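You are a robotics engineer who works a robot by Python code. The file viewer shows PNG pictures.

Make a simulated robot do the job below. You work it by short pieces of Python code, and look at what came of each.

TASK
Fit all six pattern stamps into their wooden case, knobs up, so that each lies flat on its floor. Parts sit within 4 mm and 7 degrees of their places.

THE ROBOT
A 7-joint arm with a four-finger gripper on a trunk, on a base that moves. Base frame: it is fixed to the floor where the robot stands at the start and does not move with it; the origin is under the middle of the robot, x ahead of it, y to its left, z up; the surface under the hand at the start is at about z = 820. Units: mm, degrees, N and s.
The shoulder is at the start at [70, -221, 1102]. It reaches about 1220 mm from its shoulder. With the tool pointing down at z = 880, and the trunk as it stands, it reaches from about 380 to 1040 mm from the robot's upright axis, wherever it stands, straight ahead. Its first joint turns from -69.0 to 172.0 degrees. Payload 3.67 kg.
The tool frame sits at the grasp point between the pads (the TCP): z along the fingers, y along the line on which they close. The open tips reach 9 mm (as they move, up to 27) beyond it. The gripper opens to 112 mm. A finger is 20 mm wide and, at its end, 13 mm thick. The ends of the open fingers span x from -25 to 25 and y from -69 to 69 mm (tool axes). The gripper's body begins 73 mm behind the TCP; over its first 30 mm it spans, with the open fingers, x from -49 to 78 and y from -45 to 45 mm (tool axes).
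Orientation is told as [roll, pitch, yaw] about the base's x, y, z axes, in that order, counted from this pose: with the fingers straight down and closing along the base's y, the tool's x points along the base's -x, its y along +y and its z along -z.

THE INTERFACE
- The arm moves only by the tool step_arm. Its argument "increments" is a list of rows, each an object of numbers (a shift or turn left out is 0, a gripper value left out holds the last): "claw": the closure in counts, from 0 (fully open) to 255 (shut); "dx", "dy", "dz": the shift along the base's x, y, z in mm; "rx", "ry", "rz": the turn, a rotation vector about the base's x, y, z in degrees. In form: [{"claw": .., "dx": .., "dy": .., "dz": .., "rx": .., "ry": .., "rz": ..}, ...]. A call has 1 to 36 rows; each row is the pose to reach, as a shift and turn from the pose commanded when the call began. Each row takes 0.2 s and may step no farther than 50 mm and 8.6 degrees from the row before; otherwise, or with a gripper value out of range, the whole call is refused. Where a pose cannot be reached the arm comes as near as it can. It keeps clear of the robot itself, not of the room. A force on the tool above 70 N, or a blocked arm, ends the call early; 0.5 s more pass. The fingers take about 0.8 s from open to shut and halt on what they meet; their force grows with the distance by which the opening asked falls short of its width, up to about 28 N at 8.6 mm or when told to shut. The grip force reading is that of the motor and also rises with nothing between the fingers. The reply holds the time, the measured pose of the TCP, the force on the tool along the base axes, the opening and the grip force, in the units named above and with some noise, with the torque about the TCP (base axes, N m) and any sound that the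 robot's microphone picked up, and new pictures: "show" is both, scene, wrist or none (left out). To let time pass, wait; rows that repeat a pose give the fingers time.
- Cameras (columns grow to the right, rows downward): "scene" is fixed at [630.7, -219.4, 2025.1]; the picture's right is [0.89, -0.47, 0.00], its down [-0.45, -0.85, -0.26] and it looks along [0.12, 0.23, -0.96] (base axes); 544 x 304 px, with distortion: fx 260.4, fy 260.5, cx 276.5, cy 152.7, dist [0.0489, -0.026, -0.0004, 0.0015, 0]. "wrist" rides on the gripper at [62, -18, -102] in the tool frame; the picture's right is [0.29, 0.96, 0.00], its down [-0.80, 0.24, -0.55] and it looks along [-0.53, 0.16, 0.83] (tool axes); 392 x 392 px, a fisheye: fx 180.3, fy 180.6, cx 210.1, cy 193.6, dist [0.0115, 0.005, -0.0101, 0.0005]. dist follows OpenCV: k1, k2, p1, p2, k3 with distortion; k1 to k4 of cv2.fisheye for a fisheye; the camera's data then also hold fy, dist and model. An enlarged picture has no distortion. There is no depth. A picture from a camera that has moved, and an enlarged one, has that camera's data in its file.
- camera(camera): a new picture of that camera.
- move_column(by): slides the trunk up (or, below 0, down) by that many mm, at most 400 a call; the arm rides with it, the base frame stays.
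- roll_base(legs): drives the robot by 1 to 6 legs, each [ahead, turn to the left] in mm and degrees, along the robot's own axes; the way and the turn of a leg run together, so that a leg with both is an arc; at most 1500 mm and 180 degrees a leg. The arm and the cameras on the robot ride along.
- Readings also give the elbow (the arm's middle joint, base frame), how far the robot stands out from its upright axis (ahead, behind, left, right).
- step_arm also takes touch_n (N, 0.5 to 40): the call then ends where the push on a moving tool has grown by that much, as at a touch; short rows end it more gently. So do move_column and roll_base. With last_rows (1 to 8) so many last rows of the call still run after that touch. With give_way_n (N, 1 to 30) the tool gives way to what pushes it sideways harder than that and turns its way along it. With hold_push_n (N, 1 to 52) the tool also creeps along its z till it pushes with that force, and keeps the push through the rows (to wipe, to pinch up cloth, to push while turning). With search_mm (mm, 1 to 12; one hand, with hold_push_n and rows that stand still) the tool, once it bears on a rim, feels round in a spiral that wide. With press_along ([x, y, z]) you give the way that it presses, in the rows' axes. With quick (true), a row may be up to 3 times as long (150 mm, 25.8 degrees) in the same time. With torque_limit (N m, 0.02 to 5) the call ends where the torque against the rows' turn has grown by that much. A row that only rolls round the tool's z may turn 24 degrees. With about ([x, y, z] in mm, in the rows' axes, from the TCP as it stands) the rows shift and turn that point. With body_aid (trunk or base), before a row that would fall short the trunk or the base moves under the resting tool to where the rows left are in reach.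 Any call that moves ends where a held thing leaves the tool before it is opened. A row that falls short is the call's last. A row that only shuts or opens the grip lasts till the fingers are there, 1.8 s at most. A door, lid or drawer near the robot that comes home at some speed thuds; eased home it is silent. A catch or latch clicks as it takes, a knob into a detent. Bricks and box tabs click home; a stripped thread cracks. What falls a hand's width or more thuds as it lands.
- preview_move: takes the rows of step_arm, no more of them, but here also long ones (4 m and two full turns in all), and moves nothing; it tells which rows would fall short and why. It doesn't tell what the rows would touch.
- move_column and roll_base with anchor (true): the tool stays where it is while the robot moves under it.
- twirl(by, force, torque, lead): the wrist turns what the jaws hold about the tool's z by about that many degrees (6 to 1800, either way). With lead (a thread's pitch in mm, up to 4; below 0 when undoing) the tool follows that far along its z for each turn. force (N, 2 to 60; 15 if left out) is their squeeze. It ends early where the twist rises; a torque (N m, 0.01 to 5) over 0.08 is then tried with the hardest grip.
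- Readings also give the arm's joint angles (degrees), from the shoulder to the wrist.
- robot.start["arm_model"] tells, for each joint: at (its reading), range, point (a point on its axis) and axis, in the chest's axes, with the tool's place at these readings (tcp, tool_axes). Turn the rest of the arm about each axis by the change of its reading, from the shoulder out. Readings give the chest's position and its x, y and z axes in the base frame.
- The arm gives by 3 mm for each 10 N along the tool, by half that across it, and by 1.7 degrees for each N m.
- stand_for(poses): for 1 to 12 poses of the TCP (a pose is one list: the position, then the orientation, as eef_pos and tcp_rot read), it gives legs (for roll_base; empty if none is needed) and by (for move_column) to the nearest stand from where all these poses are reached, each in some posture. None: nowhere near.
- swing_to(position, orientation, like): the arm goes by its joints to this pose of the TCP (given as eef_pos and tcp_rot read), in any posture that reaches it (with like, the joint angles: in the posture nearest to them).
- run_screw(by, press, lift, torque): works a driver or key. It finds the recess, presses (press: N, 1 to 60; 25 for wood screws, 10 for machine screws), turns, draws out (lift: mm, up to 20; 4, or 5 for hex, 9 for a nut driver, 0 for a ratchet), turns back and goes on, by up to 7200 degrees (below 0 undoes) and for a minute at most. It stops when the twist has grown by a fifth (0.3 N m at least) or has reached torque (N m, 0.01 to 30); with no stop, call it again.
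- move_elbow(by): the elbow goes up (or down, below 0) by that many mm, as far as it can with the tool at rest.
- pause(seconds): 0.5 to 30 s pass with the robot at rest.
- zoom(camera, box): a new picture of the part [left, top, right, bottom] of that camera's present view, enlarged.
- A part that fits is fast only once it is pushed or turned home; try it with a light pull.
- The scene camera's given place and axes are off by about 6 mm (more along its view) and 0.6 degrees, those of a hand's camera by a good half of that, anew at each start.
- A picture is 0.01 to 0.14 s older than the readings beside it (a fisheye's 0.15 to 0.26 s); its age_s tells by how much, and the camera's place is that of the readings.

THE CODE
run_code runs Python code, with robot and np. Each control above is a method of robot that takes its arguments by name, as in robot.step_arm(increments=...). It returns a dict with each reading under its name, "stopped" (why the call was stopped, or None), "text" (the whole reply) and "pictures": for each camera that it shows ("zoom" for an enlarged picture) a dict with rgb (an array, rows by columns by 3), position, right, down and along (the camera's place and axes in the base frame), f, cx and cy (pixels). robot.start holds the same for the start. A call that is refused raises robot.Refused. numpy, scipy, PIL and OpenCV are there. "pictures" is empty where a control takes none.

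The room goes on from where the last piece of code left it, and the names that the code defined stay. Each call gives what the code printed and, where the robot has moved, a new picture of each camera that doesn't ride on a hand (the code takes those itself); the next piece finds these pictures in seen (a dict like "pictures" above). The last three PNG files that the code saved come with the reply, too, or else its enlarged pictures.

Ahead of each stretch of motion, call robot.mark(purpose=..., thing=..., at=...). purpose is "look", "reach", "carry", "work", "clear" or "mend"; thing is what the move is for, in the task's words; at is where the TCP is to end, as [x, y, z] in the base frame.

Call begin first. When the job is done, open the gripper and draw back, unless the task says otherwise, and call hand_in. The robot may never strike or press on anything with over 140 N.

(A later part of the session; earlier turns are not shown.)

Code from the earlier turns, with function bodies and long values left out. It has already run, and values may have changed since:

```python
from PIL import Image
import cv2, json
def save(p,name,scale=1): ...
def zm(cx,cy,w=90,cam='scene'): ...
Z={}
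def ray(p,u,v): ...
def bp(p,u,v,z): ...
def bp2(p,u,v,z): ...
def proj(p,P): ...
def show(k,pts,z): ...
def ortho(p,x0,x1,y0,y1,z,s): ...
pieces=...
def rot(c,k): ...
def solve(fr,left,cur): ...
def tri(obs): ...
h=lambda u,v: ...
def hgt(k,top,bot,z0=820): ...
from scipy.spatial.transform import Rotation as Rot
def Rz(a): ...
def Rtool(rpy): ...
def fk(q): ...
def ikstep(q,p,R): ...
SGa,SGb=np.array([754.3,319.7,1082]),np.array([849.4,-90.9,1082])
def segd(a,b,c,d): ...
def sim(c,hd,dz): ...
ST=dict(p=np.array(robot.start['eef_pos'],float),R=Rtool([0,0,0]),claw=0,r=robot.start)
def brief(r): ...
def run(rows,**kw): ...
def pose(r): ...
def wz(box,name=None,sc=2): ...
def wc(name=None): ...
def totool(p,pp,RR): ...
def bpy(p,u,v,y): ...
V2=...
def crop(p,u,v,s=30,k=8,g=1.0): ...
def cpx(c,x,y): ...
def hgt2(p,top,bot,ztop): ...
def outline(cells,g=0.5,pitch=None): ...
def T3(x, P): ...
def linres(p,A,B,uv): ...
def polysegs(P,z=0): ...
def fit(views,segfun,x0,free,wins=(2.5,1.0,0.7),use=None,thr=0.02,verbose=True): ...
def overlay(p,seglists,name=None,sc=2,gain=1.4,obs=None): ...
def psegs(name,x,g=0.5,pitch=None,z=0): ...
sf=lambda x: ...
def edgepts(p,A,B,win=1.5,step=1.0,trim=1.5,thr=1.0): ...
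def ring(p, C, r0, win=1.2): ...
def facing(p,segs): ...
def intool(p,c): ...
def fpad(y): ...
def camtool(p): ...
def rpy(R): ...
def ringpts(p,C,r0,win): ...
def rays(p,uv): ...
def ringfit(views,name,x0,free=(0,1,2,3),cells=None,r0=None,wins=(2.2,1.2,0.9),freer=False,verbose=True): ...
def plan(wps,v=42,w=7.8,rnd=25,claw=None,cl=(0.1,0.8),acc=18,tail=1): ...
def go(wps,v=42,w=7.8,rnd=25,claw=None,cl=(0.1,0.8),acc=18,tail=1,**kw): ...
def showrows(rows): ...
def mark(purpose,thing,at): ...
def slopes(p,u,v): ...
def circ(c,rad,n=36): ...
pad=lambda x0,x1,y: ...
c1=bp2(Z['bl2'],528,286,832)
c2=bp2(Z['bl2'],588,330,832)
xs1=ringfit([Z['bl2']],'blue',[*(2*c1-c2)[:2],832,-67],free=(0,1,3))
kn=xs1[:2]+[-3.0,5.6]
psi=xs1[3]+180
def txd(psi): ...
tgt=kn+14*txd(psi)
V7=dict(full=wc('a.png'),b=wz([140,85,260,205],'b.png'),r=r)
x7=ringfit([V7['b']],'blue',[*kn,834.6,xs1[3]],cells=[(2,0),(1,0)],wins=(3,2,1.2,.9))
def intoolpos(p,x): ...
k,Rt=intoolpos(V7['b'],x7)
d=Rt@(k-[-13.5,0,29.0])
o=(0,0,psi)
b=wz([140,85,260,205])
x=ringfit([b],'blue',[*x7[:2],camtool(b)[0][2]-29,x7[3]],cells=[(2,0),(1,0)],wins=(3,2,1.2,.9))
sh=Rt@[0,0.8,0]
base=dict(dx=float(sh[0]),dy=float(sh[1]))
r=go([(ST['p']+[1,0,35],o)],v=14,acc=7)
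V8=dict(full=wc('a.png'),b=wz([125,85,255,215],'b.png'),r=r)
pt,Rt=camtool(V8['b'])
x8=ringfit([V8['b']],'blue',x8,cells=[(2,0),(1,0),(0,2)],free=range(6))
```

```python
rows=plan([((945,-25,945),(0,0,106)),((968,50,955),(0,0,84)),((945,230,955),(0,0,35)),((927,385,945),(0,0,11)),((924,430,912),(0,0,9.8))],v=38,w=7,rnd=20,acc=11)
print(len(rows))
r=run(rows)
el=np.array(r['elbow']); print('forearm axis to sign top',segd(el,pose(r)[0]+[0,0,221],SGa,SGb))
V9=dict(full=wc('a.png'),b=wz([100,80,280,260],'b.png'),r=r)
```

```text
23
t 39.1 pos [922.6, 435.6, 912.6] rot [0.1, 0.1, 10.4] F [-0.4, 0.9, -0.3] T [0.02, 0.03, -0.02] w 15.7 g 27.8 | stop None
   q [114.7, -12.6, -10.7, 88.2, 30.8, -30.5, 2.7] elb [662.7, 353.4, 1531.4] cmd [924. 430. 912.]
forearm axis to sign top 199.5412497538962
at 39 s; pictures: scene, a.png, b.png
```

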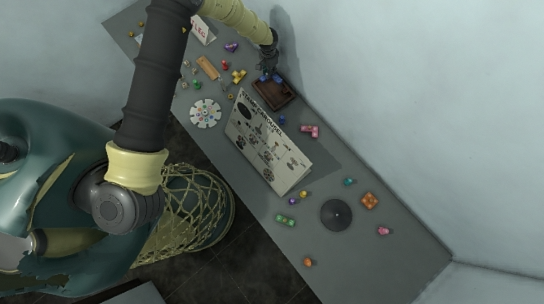

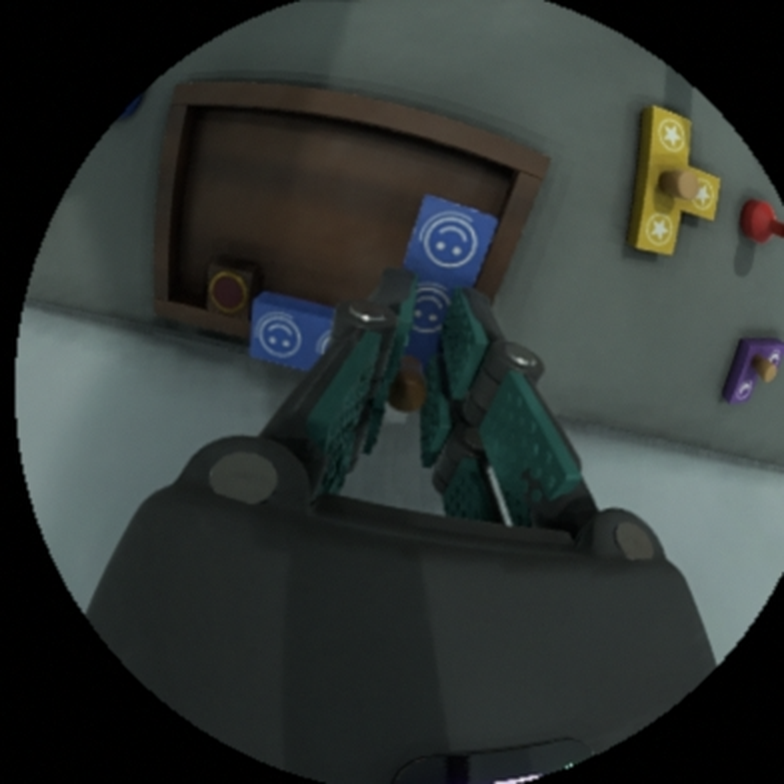

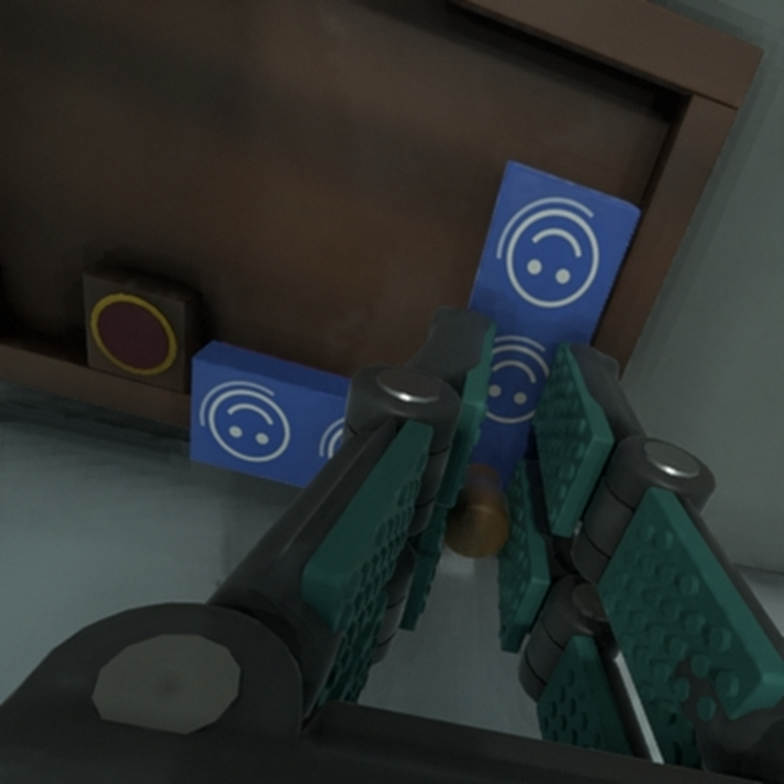

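```python
def rect(a,b,c=(0,0)): return np.array([(-a,-b),(a,-b),(a,b),(-a,b)])+c
def csegs(x):  # x: X,Y,Z,yaw,rx,ry,a,b,t ; 0-3 inner right,back,left,front ; 4-7 outer ; 8-11 block
    sg=polysegs(rect(x[6],x[7]))+polysegs(rect(x[6]+x[8],x[7]+x[8]))+polysegs(rect(13.7,13.7,(42,-42)))
    return [(T3(x[:6],A),T3(x[:6],B)) for A,B in sg]
xc0,ob=fit([Z['case']],csegs,[920.5,367.7,839.5,9.8,0,0,56.5,84.5,12],[0,1,3,6,7,8],wins=(2,1.2,1),use=[range(8)])
V9['c1']=wz([70,30,160,120]);V9['c2']=wz([70,105,160,195]);V9['c3']=wz([195,55,285,145]);V9['c4']=wz([130,30,220,120]);V9['p']=wz([125,85,255,215])
pts=[bp2(V9['b'],u,v,842) for u,v in [(692,95),(762,47)]]; print(pts,T3(xc0[:4],[-56.5,84.5,0]),T3(xc0[:4],[-68.5,96.5,0]))
off=pts[0]-T3(xc0[:4],[-56.5,84.5,0]); x0=xc0.copy(); x0[:3]+=off
vs=[V9[k] for k in('c1','c2','c3','c4')]
use=[[0,3,4,7],[0,1,4],[2,3,6,7],[3,7]]
xc1,ob=fit(vs,csegs,x0,[0,1,2,3],wins=(4,2.5,1.2),use=use,thr=.6)
xc1,ob=fit(vs,csegs,xc1,[0,1,2,3,4,5,8],wins=(1.2,.8),use=use,thr=.6)
t=[overlay(p,[csegs(xc1)],gain=2.2,sc=2) for p in vs]
Image.fromarray(np.hstack(t[:2])).save('a.png');Image.fromarray(np.hstack(t[2:])).save('b.png')
pt,Rt=camtool(V9['p']); print(pt,rpy(Rt))
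x9=ringfit([V9['p']],'blue',[*(pt+Rt@[-15.8,-.3,27]),rpy(Rt)[2]-180],cells=[(2,0),(0,2)]); x9=ringfit([V9['p']],'blue',x9,cells=[(2,0),(1,0),(0,2)],free=range(6)); print('knob in tool',intoolpos(V9['p'],x9)[0])
```

```text
fit [920.29 367.53 839.5    9.84   0.     0.    56.74  84.76  11.74] | px res: 0.0:n111 -0.0 0.1:n167 +0.1 0.2:n111 -0.0 0.3:n167 -0.0 0.4:n134 +0.0 0.5:n190 -0.1 0.6:n134 -0.0 0.7:n190 -0.0
[array([840.58, 444.63, 842.  ]), array([825.99, 453.37, 842.  ])] [850.19 441.13 839.5 ] [836.31 450.9  839.5 ]
fit [910.28 370.96 842.65  10.03   0.     0.    56.74  84.76  11.74] | px res: 0.0:n108 -0.3 0.3:n78 +1.9 0.4:n124 +0.2 0.7:n88 -0.1 1.0:n64 -0.3 1.1:n95 +0.1 1.4:n71 +0.8 2.2:n62 -0.2 2.3:n67 -0.2 2.6:n69 +0.1 2.7:n81 +0.8 3.3:n121 -0.0 3.7:n116 +0.2
fit [910.31 370.85 843.02   9.97   0.18   0.31  56.74  84.76  11.51] | px res: 0.0:n109 -0.1 0.3:n78 +0.3 0.4:n124 +0.0 0.7:n88 -0.4 1.0:n64 -0.1 1.1:n93 -0.2 1.4:n72 +0.2 2.2:n61 +0.1 2.3:n67 -0.1 2.6:n69 +0.0 2.7:n81 +0.4 3.3:n121 +0.1 3.7:n115 -0.3
[921.55 433.62 911.96] [ 0.01  0.14 10.3 ]
blue [ 937.1   436.15  885.15 -170.09    0.      0.  ] r 8.76 [((2, 0), 90, 0.014), ((0, 2), 90, 0.018)]
blue [ 937.07  436.15  884.93 -170.06   -0.3     0.38] r 8.76 [((2, 0), 90, 0.004), ((1, 0), 45, 0.014), ((0, 2), 90, 0.005)]
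knob in tool [-15.79  -0.29  26.99]
at 39 s; pictures: a.png, b.png
```

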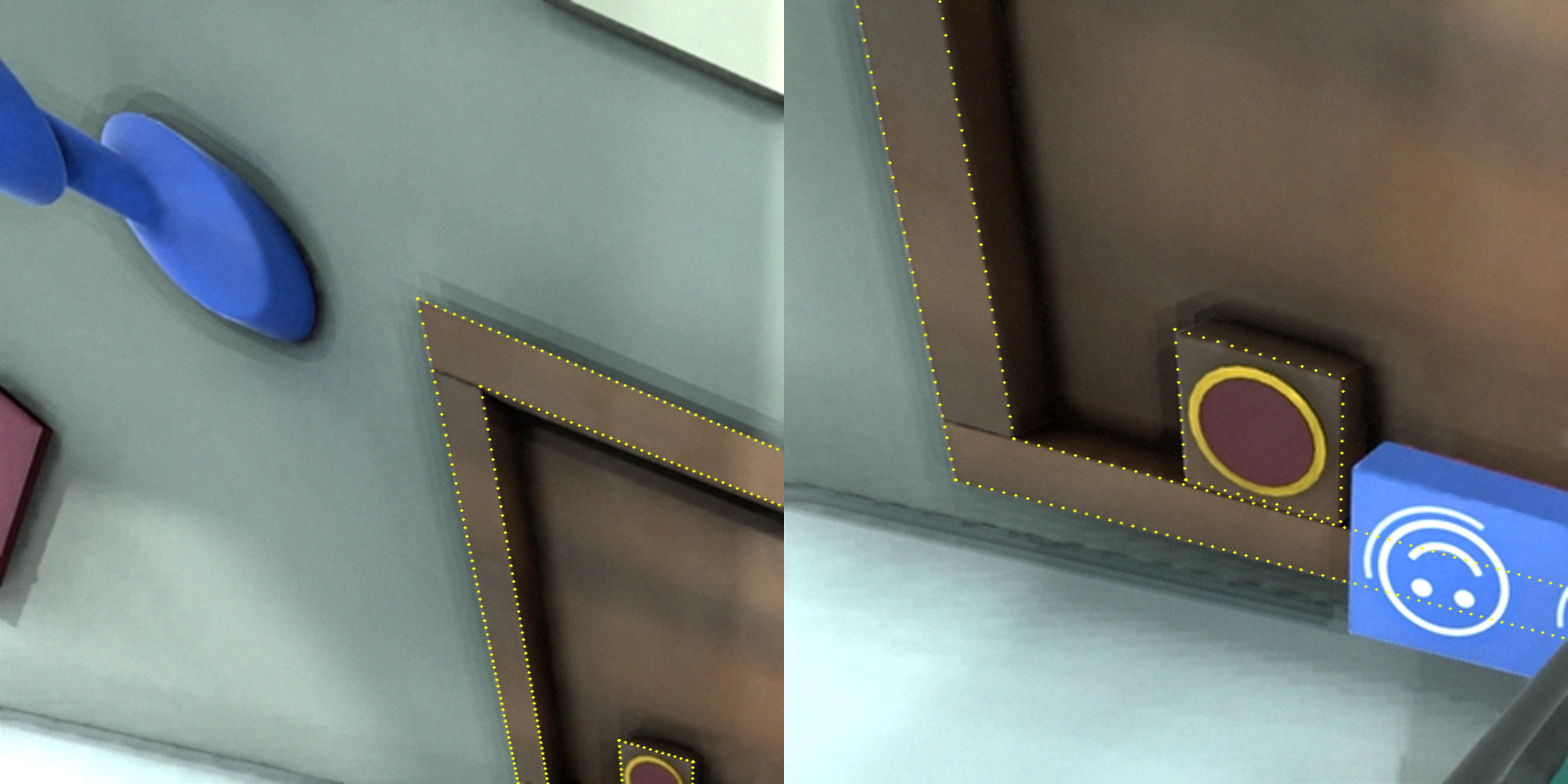

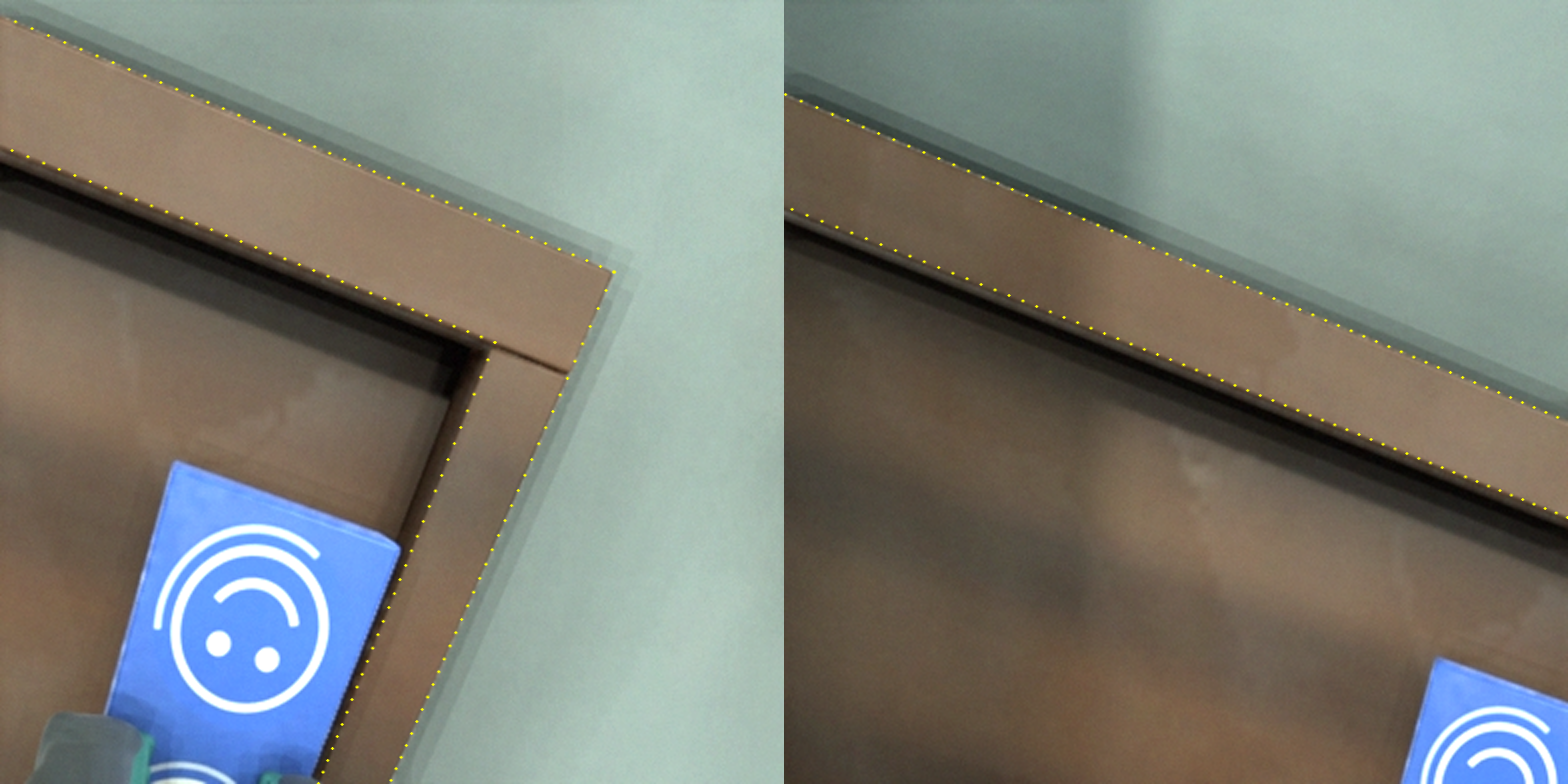

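```python
xg,_=fit([V9['p']],lambda x:[(T3(x[:6],A),T3(x[:6],B)) for A,B in polysegs(outline(pieces['blue']['cells'],x[6]))],np.r_[x9,.5],[6],wins=(1,.6),use=[[0,1,2,4,5]])
for u,v in [(330,585),(330,613)]:
    q=bp2(V9['c2'],u,v,823); print('table edge / wall, case u',(Rz(-xc1[3])@(q-xc1[:3])))
def RT(x): return Rot.from_rotvec(np.radians([x[4],x[5],0])).as_matrix()@Rz(x[3])
def rel(xc,xp):
    Rc=RT(xc); u=Rc.T@(np.array(xp[:3])-xc[:3]); Rr=Rc.T@RT(xp); n=Rr[:,2]
    return u,(np.degrees(np.arctan2(Rr[1,0],Rr[0,0]))),np.degrees([-n[1],n[0]])
print(rel(xc1,x9))
TG=dict(blue=((42,70),180),pink=((-14,42),180),yellow=((14,-14),-90),green=((14,-70),0),purple=((-42,-42),-90),orange=((-42,-14),0))
def target(p,xc,xp,uvz,yaw,tilt=False):
    # commanded tool pose that brings the held stamp to uvz / yaw in the case frame
    pt,Rt=camtool(p); u,y,tl=rel(xc,xp); dy=(yaw-y+180)%360-180
    dR=RT(xc)@Rz(yaw)@RT(xp).T if tilt else Rz(dy)
    goal=T3(xc[:6],uvz); newt=goal+dR@(pt-np.array(xp[:3]))
    return ST['p']+(newt-pt),rpy(dR@ST['R'])
pg,og=target(V9['p'],xc1,x9,(41,69,16),180,tilt=True); print(pg,og,pg-ST['p'])
r=go([(pg+[0,0,9],og),(pg,og)],v=16,rnd=5,acc=8,tail=2)
VA=dict(full=wc('a.png'),r=r)
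```

```text
fit [ 937.07  436.15  884.93 -170.06   -0.3     0.38    0.55] | px res: 0.0:n76 -0.0 0.1:n24 -1.8 0.2:n38 -1.4 0.4:n24 +0.2 0.5:n48 +0.3
table edge / wall, case u [ 96.09 -83.03 -20.02]
table edge / wall, case u [103.43 -83.73 -20.02]
(array([37.45, 59.85, 41.85]), np.float64(179.975745531556), array([-0.46,  0.15]))
[925.74 439.48 886.13] [ 0.46 -0.15  9.82] [  1.74   9.48 -25.87]
t 40.5 pos [924.2, 444.4, 887.3] rot [0.4, 0.0, 9.9] F [-0.4, 0.1, -0.4] T [0.01, 0.04, 0.01] w 15.7 g 27.9 | stop None
   q [111.9, -12.6, -10.6, 85.9, 31.1, -29.6, 3.5] elb [670.1, 361.4, 1510.7] cmd [925.74 439.48 886.13]
at 41 s; pictures: scene, a.png
```

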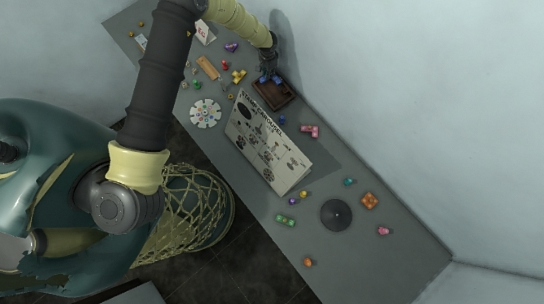

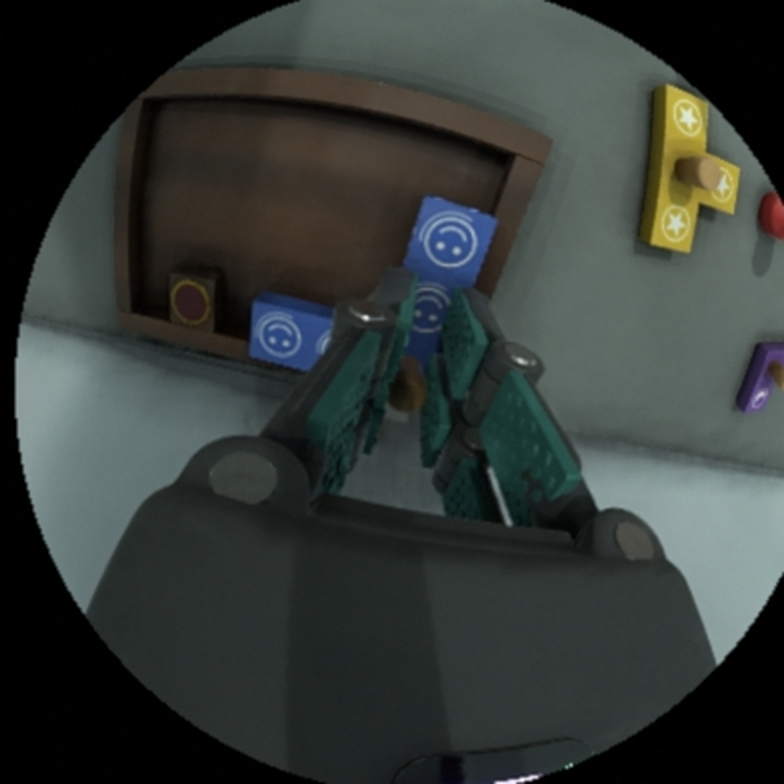

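```python
GM=np.zeros((784,784),np.uint8)
cv2.fillPoly(GM,[np.array([(378,262),(424,266),(450,279),(497,290),(507,330),(547,345),(552,385),(592,452),(598,503),(665,514),(675,556),(730,660),(730,783),(0,783),(78,618),(124,514),(168,474),(205,428),(256,425),(324,320),(330,292),(364,288)],np.int32)],1)
def addmask(p,full,prisms=(),grip=True):
    H,W=p['rgb'].shape[:2]; uu,vv=np.meshgrid(np.arange(W),np.arange(H)); d=rays(p,np.c_[uu.ravel(),vv.ravel()].astype(float))
    uv=proj(full,full['position']+d*100); q=np.clip((uv*2+.5).round().astype(int),0,783)
    m=(GM[q[:,1],q[:,0]].reshape(H,W) if grip else np.zeros((H,W),np.uint8)).copy()
    for P in prisms:
        if ((P-p['position'])@p['along']).min()>10: cv2.fillConvexPoly(m,cv2.convexHull(proj(p,P).round().astype(np.int32)),1)
    p['mask']=cv2.dilate(m,np.ones((3,3),np.uint8))>0
KN=dict(blue=(0,0),pink=(0,0),yellow=(0,0),green=(0,0),purple=(0,0),orange=(14,14))
def prisms(name,x,body=True):
    out=[]
    if body:
        for c in pieces[name]['cells']: out.append(T3(x[:6],[(c[0]*28+a,c[1]*28+b,z) for a in(-14,14) for b in(-14,14) for z in(0,-12)]))
    out.append(T3(x[:6],[(KN[name][0]+8.6*np.cos(t),KN[name][1]+8.6*np.sin(t),z) for t in np.arange(0,6.28,.5) for z in(0,21)]))
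    return out
def tiles(full,P,size=95,maxn=12):
    uv=proj(full,P); ok=(np.hypot(uv[:,0]-208,uv[:,1]-194)<196)&(uv.min(1)>2)&(uv.max(1)<390); uv=uv[ok]
    q=np.clip((uv*2).astype(int),0,783); uv=uv[GM[q[:,1],q[:,0]]==0]; out=[]
    while len(uv) and len(out)<maxn:
        a=uv[np.argmin(uv[:,0])]; near=uv[(np.abs(uv-a)<size*.62).all(1)]; c=(near.min(0)+near.max(0))/2; c=np.clip(c,size/2,392-size/2)
        out.append(wz([float(c[0]-size/2),float(c[1]-size/2),float(c[0]+size/2),float(c[1]+size/2)]))
        w=proj(out[-1],full['position']+np.array([ray(full,*t) for t in uv])*100); ins=((w>8)&(w<384)).all(1); ins[np.argmin(uv[:,0])]=True; uv=uv[~ins]
    return out
def ringview(full,name,x,c):
    uv=proj(full,T3(x[:6],[c[0]*28,c[1]*28,0]))[0]; q=np.clip((uv*2).astype(int),0,783)
    if np.hypot(uv[0]-208,uv[1]-194)>190 or uv.min()<8 or uv.max()>384: return None
    c0=np.clip(uv,33,359); return wz([float(c0[0]-33),float(c0[1]-33),float(c0[0]+33),float(c0[1]+33)])
_rp=ringpts
def ringpts(p,C,r0,win):
    uv=_rp(p,C,r0,win)
    if 'mask' in p and len(uv): uv=uv[~p['mask'][uv[:,1].astype(int),uv[:,0].astype(int)]]
    return uv
CASE=np.array([910.3,370.9,843,9.97,0,0,56.65,84.65,11.65]); PLACED={}
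def placedpose(xc,name):
    u,v,yw=PLACED[name]; return np.r_[T3(xc[:6],[u,v,0]),xc[3]+yw,xc[4],xc[5]]
def meascase(full,xp=None,held=None,x0=None,grip=True,name='b.png',tilt=True,wins=(3.5,2,1.0)):
    x0=np.array(CASE if x0 is None else x0); P=np.vstack([np.linspace(A,B,14) for A,B in csegs(x0)[:8]])
    vs=tiles(full,P); pr=(prisms(held,xp) if held else [])
    for n in PLACED: pr+=prisms(n,placedpose(x0,n),False)
    for p in vs: addmask(p,full,pr,grip)
    fc=facing(vs[0],csegs(x0)); use=[i for i in range(4,8) if not fc[i]]
    xc,_=fit(vs,csegs,x0,[0,1,2,3],wins=wins[:1],use=[range(4,8)]*len(vs),thr=.8,verbose=False) if len(use)==4 else (x0,0)
    use=list(range(4))+use
    xc,_=fit(vs,csegs,xc,[0,1,2,3],wins=wins[1:],use=[use]*len(vs),thr=.6,verbose=False)
    xc,ob=fit(vs,csegs,xc,[0,1,2,3,4,5] if tilt else [0,1,2,3],wins=(.8,),use=[use]*len(vs),thr=.6,verbose=False)
    sg=csegs(xc); R_={}
    for vi,si,e in ob: R_.setdefault(si,[]).extend(linres(vs[vi],*sg[si],e))
    print('case',xc[:6],' '.join('%d:n%d %+.1f'%(k,len(v),np.median(v)) for k,v in sorted(R_.items())))
    return xc,vs
def mosaic(vs,seglists,name,n=3,gain=2.0):
    t=[overlay(p,seglists,gain=gain,sc=1.4) for p in vs]
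    while len(t)%n: t.append(np.zeros_like(t[0]))
    Image.fromarray(np.vstack([np.hstack(t[i:i+n]) for i in range(0,len(t),n)])).save(name)
INH={}
def measheld(full,name,cells,box=[125,75,275,225]):
    p=wz(box); addmask(p,full); pt,Rt=camtool(p); k,dy=INH[name]
    x=ringfit([p],name,[*(pt+Rt@k),rpy(Rt)[2]+dy],cells=cells,wins=(2.5,1.5,.9),verbose=False)
    x=ringfit([p],name,x,cells=cells,free=range(6),wins=(.9,)); INH[name]=(Rt.T@(x[:3]-pt),x[3]-rpy(Rt)[2]); print('   in tool',INH[name]); return x,p
INH['blue']=(np.array([-15.8,-.3,27]),-180.3)
def bodysegs(name,x,z=0): return [(T3(x[:6],A),T3(x[:6],B)) for A,B in polysegs(outline(pieces[name]['cells'],.5),z)]
full=VA['full']; xp,pp=measheld(full,'blue',[(2,0),(0,2)]); xc,vs=meascase(full,xp,'blue'); print(rel(xc,xp))
mosaic(vs,[csegs(xc),bodysegs('blue',xp)],'b.png')
```

```text
blue [ 940.35  445.31  858.47 -170.49    0.18    0.25] r 8.76 [((2, 0), 90, 0.007), ((0, 2), 90, 0.007)]
   in tool (array([-15.76,  -0.32,  27.  ]), np.float64(-180.3569606418759))
case [912.27 370.75 841.48  10.07   0.4    0.16] 0:n159 -0.2 1:n154 -0.1 2:n46 -0.3 3:n233 -0.1 4:n190 +0.2 5:n181 -0.1 6:n95 +0.2 7:n226 +0.3
(array([40.65, 68.62, 16.55]), np.float64(179.43400687556584), array([-0.2 ,  0.12]))
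at 41 s; pictures: b.png
```

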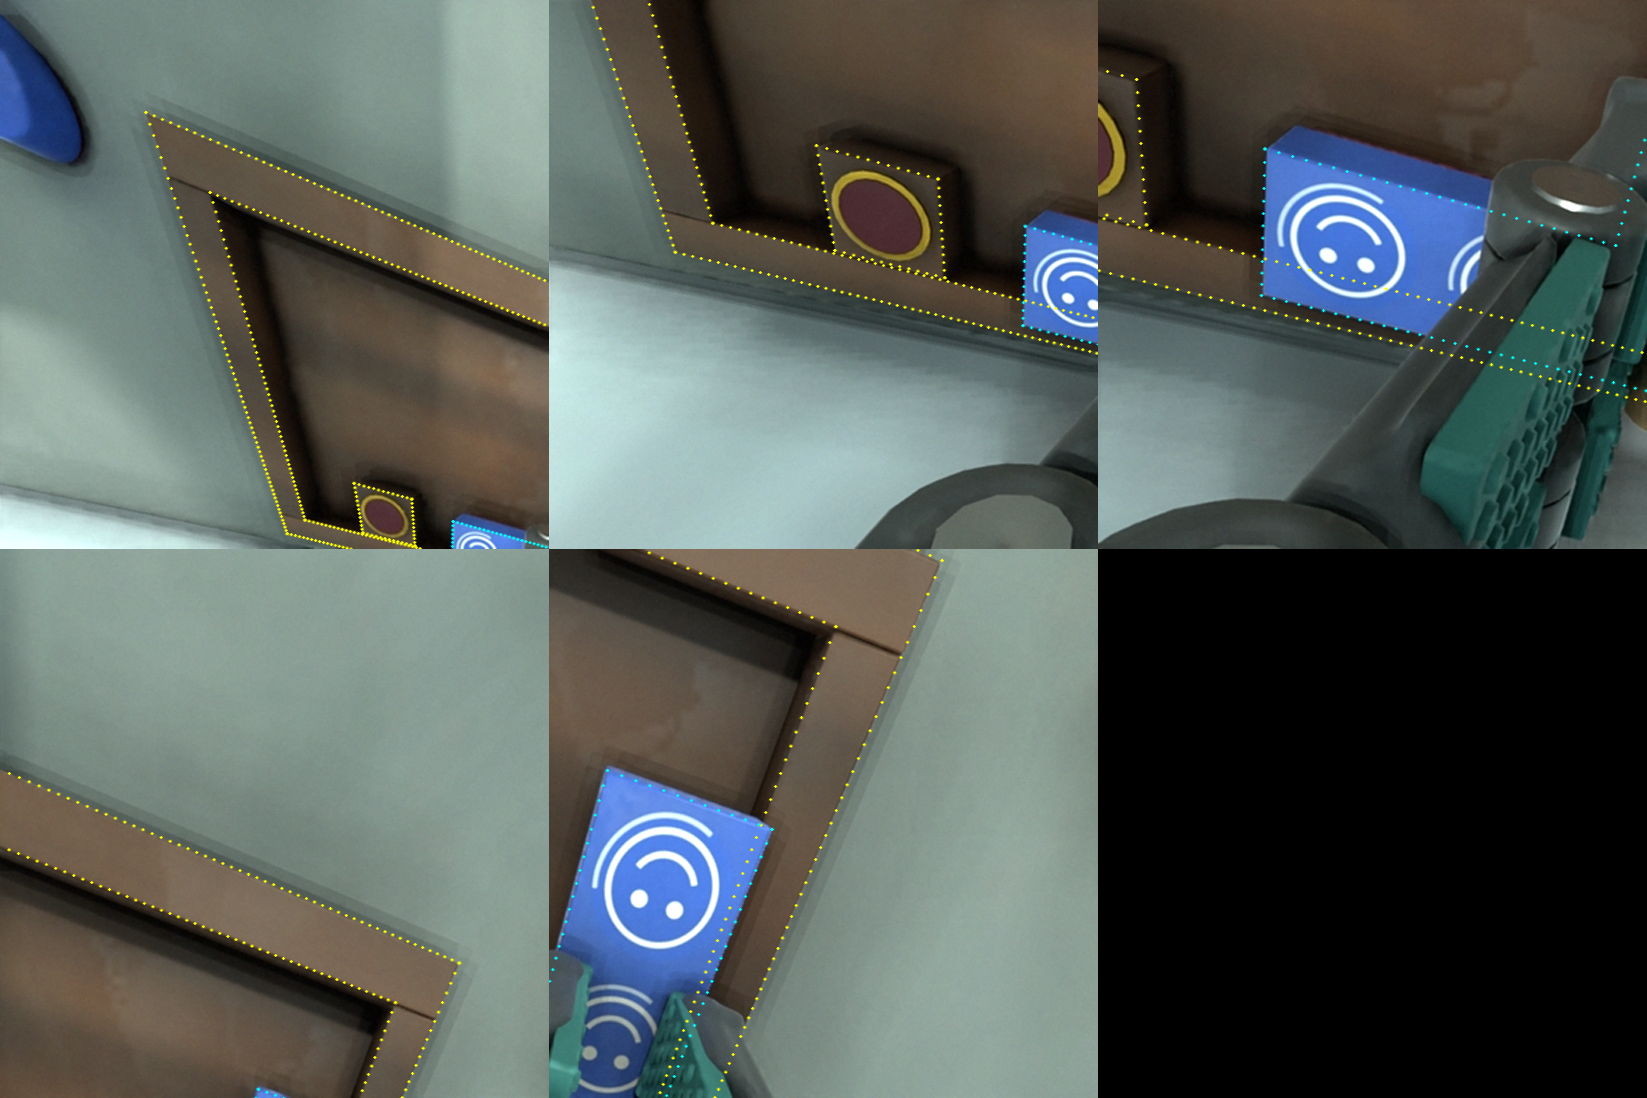

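```python
p1,o1=target(pp,xc,xp,(41,69,13),180); p2,o2=target(pp,xc,xp,(41.2,69.2,7),180); p3,o3=target(pp,xc,xp,(42.7,70.7,1.5),180); p4,o4=target(pp,xc,xp,(42.7,70.7,0),180)
mark('carry','blue pattern stamp',p4)
rows=plan([(p1,o1),(p2,o2),(p3,o3),(p4,o4)],v=4,w=1,rnd=.8,acc=3); print(len(rows))
r=run(rows,touch_n=5)
full=wc('a.png'); xp,pp=measheld(full,'blue',[(2,0),(0,2)]); xc,vs=meascase(full,xp,'blue'); print(rel(xc,xp))
mosaic(vs,[csegs(xc),bodysegs('blue',xp)],'b.png')
```

```text
7
t 42.3 pos [927.1, 444.9, 874.0] rot [0.4, -0.2, 10.4] F [0.7, 0.5, 1.4] T [0.02, -0.06, -0.02] w 15.7 g 27.8 | stop stopped in row 6: the force on the tool changed by as much as was asked; the commanded pose now lies on the row's line, as far along as the tool got
   q [110.6, -12.3, -10.5, 84.8, 30.7, -29.2, 3.4] elb [676.8, 360.6, 1500.5] cmd [927.1 444.9 874. ]
blue [ 941.22  445.14  846.39 -170.06    0.2     0.32] r 8.76 [((2, 0), 90, 0.004), ((0, 2), 90, 0.007)]
   in tool (array([-15.73,  -0.31,  26.98]), np.float64(-180.35717454342034))
case [911.21 369.2  842.69   9.97   0.35   0.1 ] 0:n160 -0.2 1:n170 -0.1 2:n46 -0.4 3:n186 -0.2 4:n191 +0.2 5:n182 -0.1 6:n93 +0.3 7:n208 +0.4
(array([42.71, 69.62,  3.28]), np.float64(179.96649449237256), array([-0.11,  0.25]))
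at 42 s; pictures: scene, a.png, b.png
```

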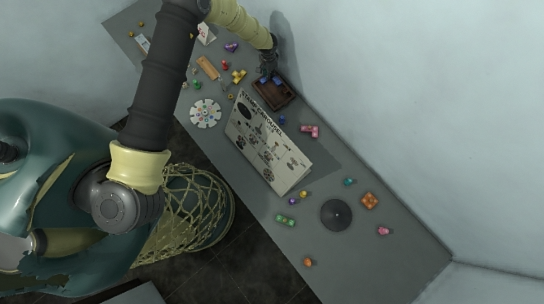

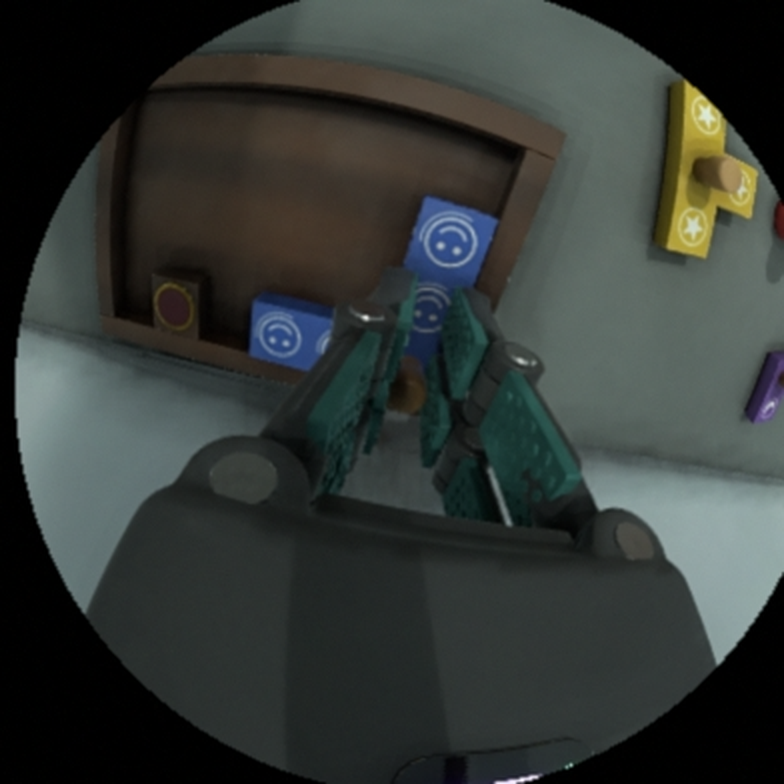

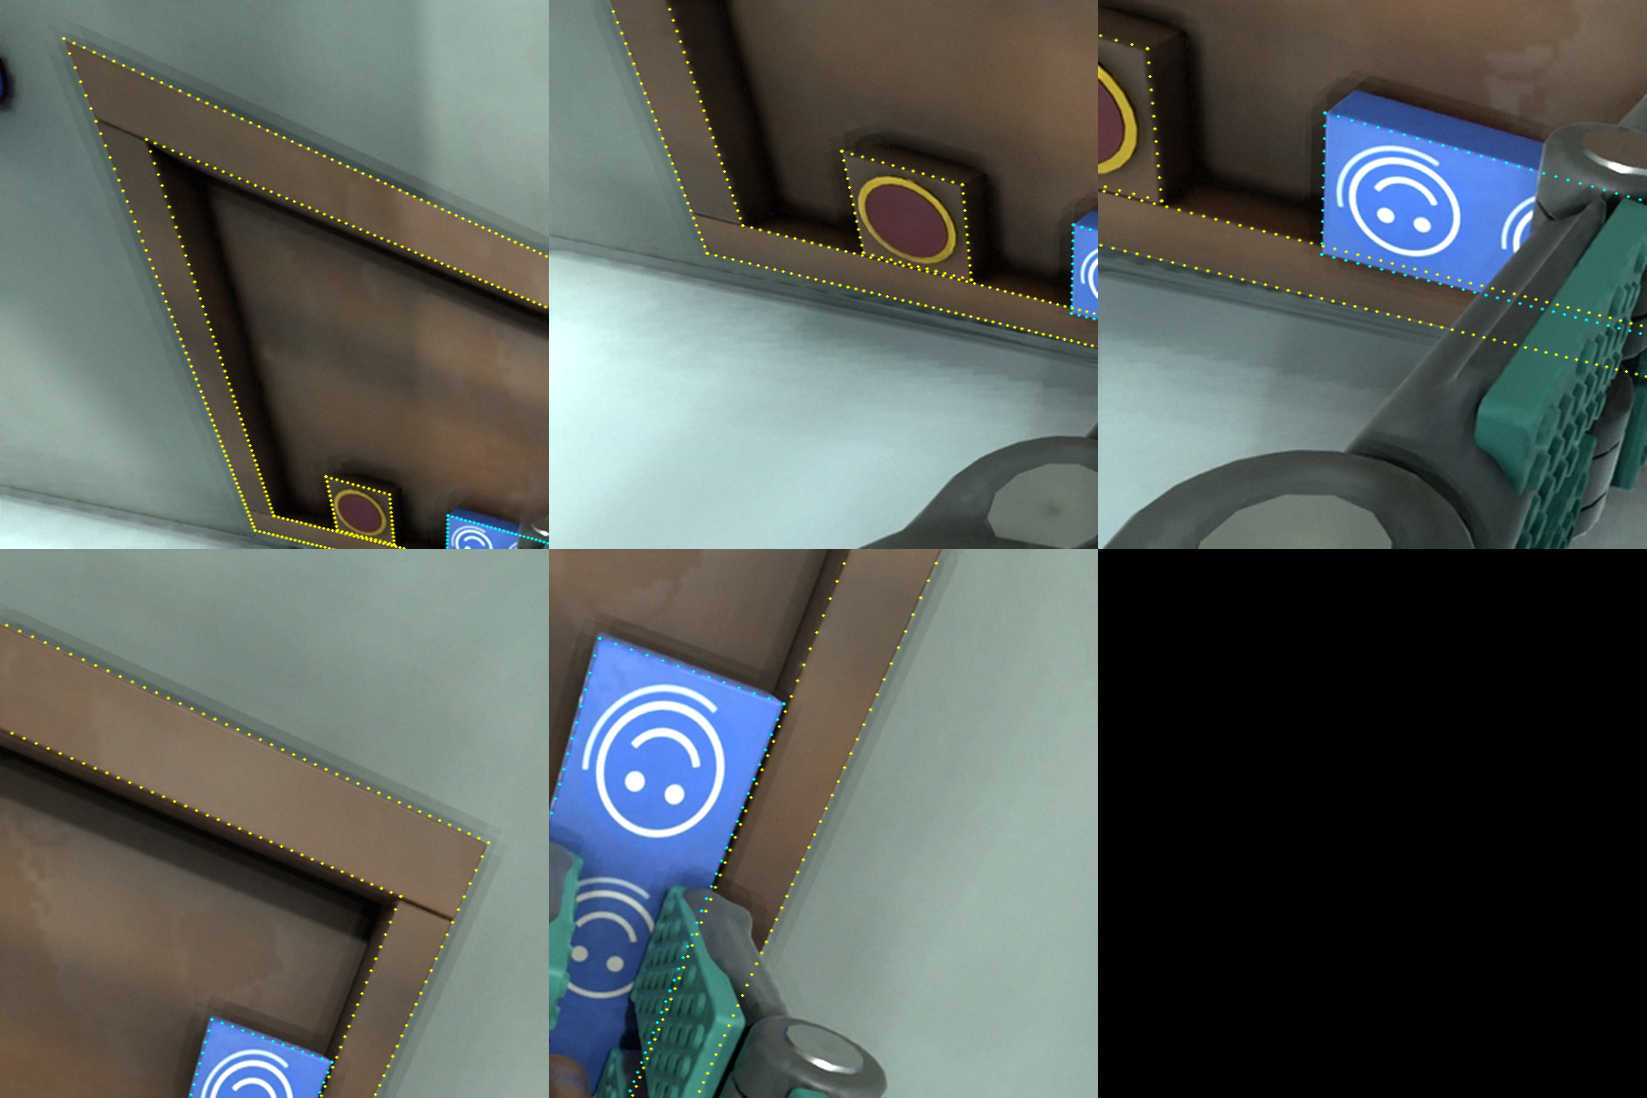

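```python
print(r['text'])
q=wz([118,135,178,195]); 
a=overlay(q,[bodysegs('blue',xp),bodysegs('blue',xp,-12),bodysegs('blue',xp,-15)],gain=2.2)
q2=wz([45,120,105,180]); cs12=[(A-[0,0,12],B-[0,0,12]) for A,B in csegs(xc)[:4]+csegs(xc)[8:]]
b=overlay(q2,[csegs(xc),cs12],gain=3.5)
Image.fromarray(np.hstack([a,b])).save('a.png')
a=overlay(V9['c2'],[bodysegs('blue',x9),bodysegs('blue',x9,-12),bodysegs('blue',x9,-15)],gain=2.5,sc=4)[800:1400,1000:]
b=crop(V2['green'],135,270,37.5,8,2.0)
Image.fromarray(np.hstack([a,b])).save('b.png')
```

```text
t: 42.3
eef_pos: [927.1, 444.9, 874.0]
tcp_rot: [0.4, -0.2, 10.4]
contact_force: [0.7, 0.5, 1.4]
ft_torque: [0.02, -0.06, -0.02]
width: 15.7
grasp_force: 27.8
joint angles: [110.6, -12.3, -10.5, 84.8, 30.7, -29.2, 3.4]
elbow: [676.8, 360.6, 1500.5]
joints allow a turn about the tool's z of: [180.0, -240.0]
trunk travel left (down, up): [-801.0, 39.0]
robot x, y, heading: [146.6, 151.5, 33.2]
stands out: [880.0, 280.0, 300.0, 302.0]
chest position: [143.7, 151.7, 1353.2]
chest axes: [[0.8365, 0.5479, -0.0001], [-0.5479, 0.8365, 0.0002], [0.0001, -0.0001, 1.0]]
stopped in row 6: the force on the tool changed by as much as was asked; the commanded pose now lies on the row's line, as far along as the tool got
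Traceback (most recent call last):
  File "code34", line 9, in <module>
    b=crop(V2['green'],135,270,37.5,8,2.0)
  File "code15", line 4, in crop
    M=np.array([[1/k,0,u-s],[0,1/k,v-s]]); o=cv2.warpAffine(a,M,(2*s*k,2*s*k),flags=cv2.INTER_CUBIC|cv2.WARP_INVERSE_MAP)
                                             ~~~~~~~~~~~~~~^^^^^^^^^^^^^^^^^^^^^^^^^^^^^^^^^^^^^^^^^^^^^^^^^^^^^^^^^^^^^^
cv2.error: OpenCV(4.12.0) :-1: error: (-5:Bad argument) in function 'warpAffine'
> Overload resolution failed:
>  - Can't parse 'dsize'. Sequence item with index 0 has a wrong type
>  - Can't parse 'dsize'. Sequence item with index 0 has a wrong type
at 42 s; pictures: a.png
```

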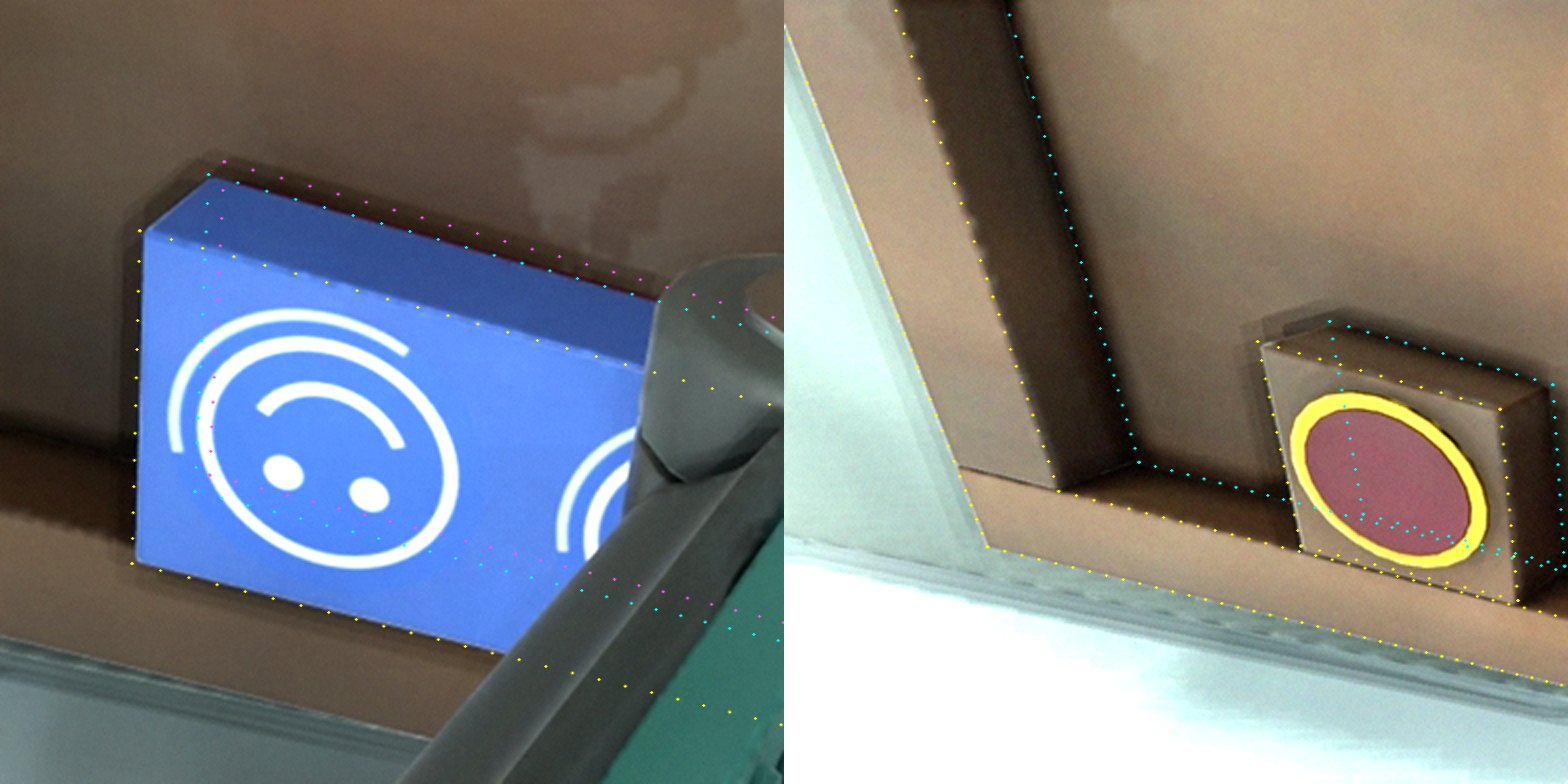

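```python
p1,o1=target(pp,xc,xp,(42.7,70.9,3.2),180); p2,o2=target(pp,xc,xp,(42.7,70.9,2.4),180)
def rowto(p,o=None,**k):
    d=np.array(p)-ST['p']; row=dict(dx=float(d[0]),dy=float(d[1]),dz=float(d[2]),**k)
    if o is not None:
        rv=np.degrees(Rot.from_matrix(Rtool(o)@ST['R'].T).as_rotvec()); row.update(rx=float(rv[0]),ry=float(rv[1]),rz=float(rv[2]))
    return row
r=run([rowto(p1),rowto(p2),rowto(p2)]); print(r['text'].split('\n')[3])
full=wc('a.png'); xp,pp=measheld(full,'blue',[(2,0),(0,2)]); xc,vs=meascase(full,xp,'blue'); print(rel(xc,xp))
```

```text
t 43.0 pos [925.7, 446.4, 874.6] rot [0.3, -0.1, 10.6] F [-0.6, -1.1, 3.3] T [0.0, -0.03, -0.11] w 15.7 g 28.4 | stop None
   q [110.5, -12.4, -10.5, 84.6, 30.6, -29.3, 3.4] elb [674.3, 359.6, 1495.8] cmd [926.87 446.15 873.12]
contact_force: [-0.6, -1.1, 3.3]
blue [ 941.16  447.88  845.99 -169.83    0.1     0.3 ] r 8.76 [((2, 0), 90, 0.009), ((0, 2), 90, 0.006)]
   in tool (array([-15.74,  -0.32,  26.98]), np.float64(-180.350595724447))
case [911.59 370.64 842.28  10.21   0.34   0.09] 0:n153 -0.2 1:n164 -0.1 2:n47 -0.3 3:n212 -0.1 4:n175 +0.2 5:n186 -0.2 6:n91 +0.2 7:n222 +0.3
(array([42.79, 70.79,  3.31]), np.float64(179.96358554287352), array([-0.2 ,  0.25]))
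at 43 s; pictures: scene, a.png
```

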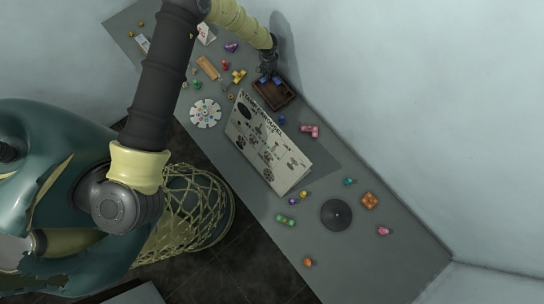

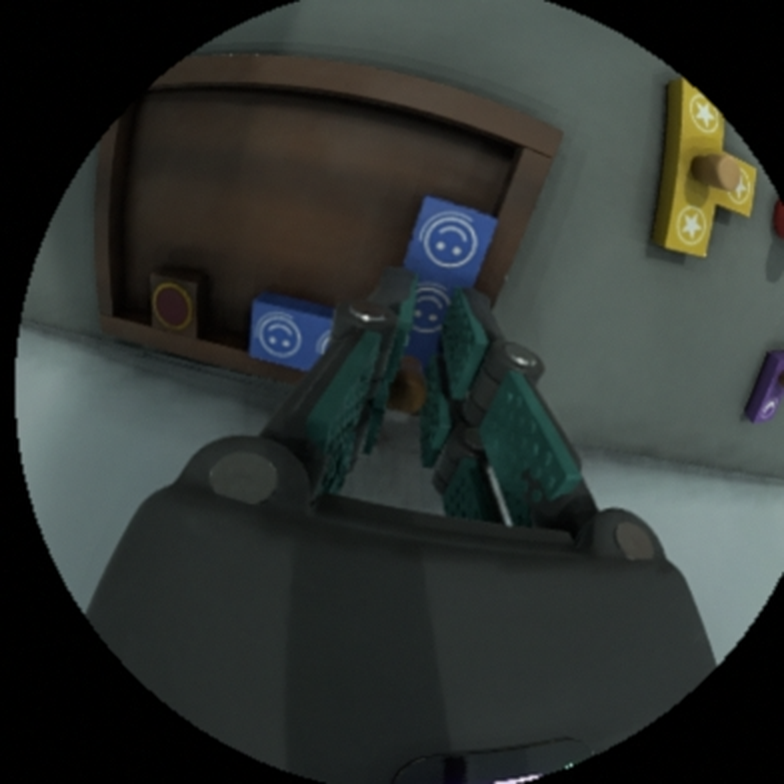

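```python
u,y,_=rel(xc,xp); PLACED['blue']=(u[0],u[1],y); CASE[:6]=xc[:6]
def scenefit(name,k,x0):
    x,_=fit([Z[k]],lambda x:psegs(name,x[:4],.4),x0,[0,1,3],wins=(3,1.5,1),verbose=False); return x
SC=dict(pink=scenefit('pink','pb',[978,100,832,-31.3]),yellow=scenefit('yellow','yp',[802,515,832,26.2]),purple=scenefit('purple','yp',[838,682,832,32.6]),
        green=scenefit('green','gr',[670.5,-223.8,832,-47.6]),orange=scenefit('orange','or',[1036,-340.5,832,14]))
for n,k in [('pink','pb'),('yellow','yp'),('purple','yp'),('green','gr'),('orange','or')]:
    print(n,SC[n]); ringfit([Z[k]],n,SC[n],free=(0,1,3),freer=True,r0=9.7 if n!='orange' else 7,wins=(2.5,1.5,1.2))
psi=119; kn=SC['pink'][:2]+[-5,4.5]; tgt=kn-15*txd(psi); print(tgt)
p0=ST['p'].copy(); o0=rpy(ST['R'])
mark('clear','blue pattern stamp',p0+[-4,-1,40])
r=run([dict(claw=205,dz=.8),dict(claw=178,dz=2)])
f2=wc(); xq,_=measheld(f2,'blue',[(2,0),(1,0)]); xc2,_=meascase(f2,xq,'blue'); print(rel(xc2,xq))
```

```text
pink [978.84 101.94 832.   -31.36]
pink [979.06 102.13 832.   -31.41   0.     0.  ] r 8.79 [((-1, 0), 90, 0.076), ((1, 0), 90, 0.072), ((1, -1), 90, 0.062)]
yellow [801.44 514.97 832.    25.91]
yellow [801.65 515.35 832.    25.9    0.     0.  ] r 8.71 [((-1, 0), 90, 0.102), ((1, 0), 90, 0.114), ((0, 1), 90, 0.091)]
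purple [837.22 682.85 832.    31.85]
purple [837.64 683.36 832.    31.87   0.     0.  ] r 8.74 [((1, 0), 90, 0.096), ((0, 1), 90, 0.091)]
green [ 670.49 -223.51  832.    -48.11]
green [ 670.53 -223.52  832.    -48.11    0.      0.  ] r 8.75 [((-1, 0), 90, 0.047), ((1, 0), 90, 0.057)]
orange [1037.09 -340.83  832.     13.96]
orange [1036.96 -340.63  832.     14.03    0.      0.  ] r 5.85 [((0, 0), 15, 0.239), ((1, 0), 14, 0.183), ((0, 1), 18, 0.128), ((1, 1), 22, 0.244)]
[966.56 119.56]
t 44.3 pos [925.7, 448.1, 874.5] rot [0.3, -0.1, 10.7] F [-0.8, -0.5, 0.3] T [0.0, 0.0, 0.0] w 33.9 g 0.0 | stop None
   q [110.6, -12.6, -10.6, 84.6, 30.6, -29.4, 3.6] elb [674.2, 360.2, 1496.9] cmd [926.87 446.15 875.12]
Traceback (most recent call last):
  File "code36", line 13, in <module>
    f2=wc(); xq,_=measheld(f2,'blue',[(2,0),(1,0)]); xc2,_=meascase(f2,xq,'blue'); print(rel(xc2,xq))
                  ~~~~~~~~^^^^^^^^^^^^^^^^^^^^^^^^^
  File "code32", line 59, in measheld
    x=ringfit([p],name,[*(pt+Rt@k),rpy(Rt)[2]+dy],cells=cells,wins=(2.5,1.5,.9),verbose=False)
  File "code21", line 29, in ringfit
    s=least_squares(f,np.r_[x[free],[r0] if freer else []],loss='cauchy',f_scale=0.08); x[free]=s.x[:len(free)]
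  File "code21", line 28, in f
    return out if split else np.concatenate(out)
                             ~~~~~~~~~~~~~~^^^^^
ValueError: need at least one array to concatenate
at 44 s; pictures: scene, 122_zoom.png
```

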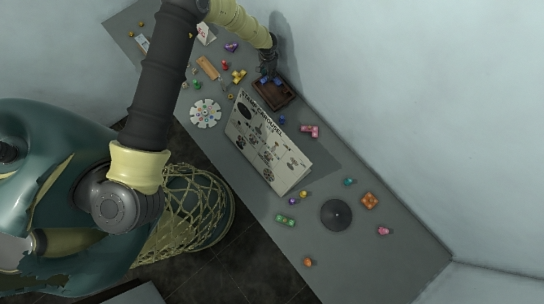

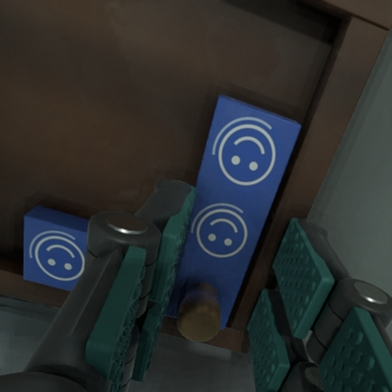

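```python
save(f2,'a.png',2)
p=wz([125,75,275,225]); zz=xp[2]
c1=bp(p,222,230,zz); c2=bp(p,247,153,zz); c3=bp(p,58,259,zz); th=np.degrees(np.arctan2(*(c2-c1)[1::-1])); print(c1,c2,c3,th)
xq=ringfit([p],'blue',[*(2*c1-c2),th],cells=[(2,0),(1,0)],wins=(3,2,1)); xq=ringfit([p],'blue',xq,cells=[(2,0),(1,0),(0,2)],free=range(6),wins=(1.2,.9))
print('in tool',intoolpos(p,xq)[0])
xc2,vs=meascase(f2,xq,'blue'); print(rel(xc2,xq)); mosaic(vs,[csegs(xc2),bodysegs('blue',xq)],'b.png')
```

```text
[914.26 440.46 845.99] [887.33 435.88 845.99] [952.95 390.24 845.99] -170.35628046550082
blue [ 943.3   445.79  845.62 -170.09    0.      0.  ] r 8.76 [((2, 0), 90, 0.013), ((1, 0), 90, 0.009)]
blue [ 943.29  445.8   845.54 -170.07    0.24    0.24] r 8.76 [((2, 0), 90, 0.006), ((1, 0), 90, 0.006), ((0, 2), 90, 0.007)]
in tool [-16.08  -4.96  27.64]
case [912.75 371.55 841.79   9.95   0.26   0.07] 0:n120 -0.2 1:n154 -0.1 2:n84 -0.3 3:n191 -0.1 4:n134 +0.3 5:n154 -0.0 6:n95 +0.2 7:n212 +0.2
(array([42.91, 67.87,  3.46]), np.float64(179.9835137355902), array([0.01, 0.17]))
at 44 s; pictures: a.png, b.png
```

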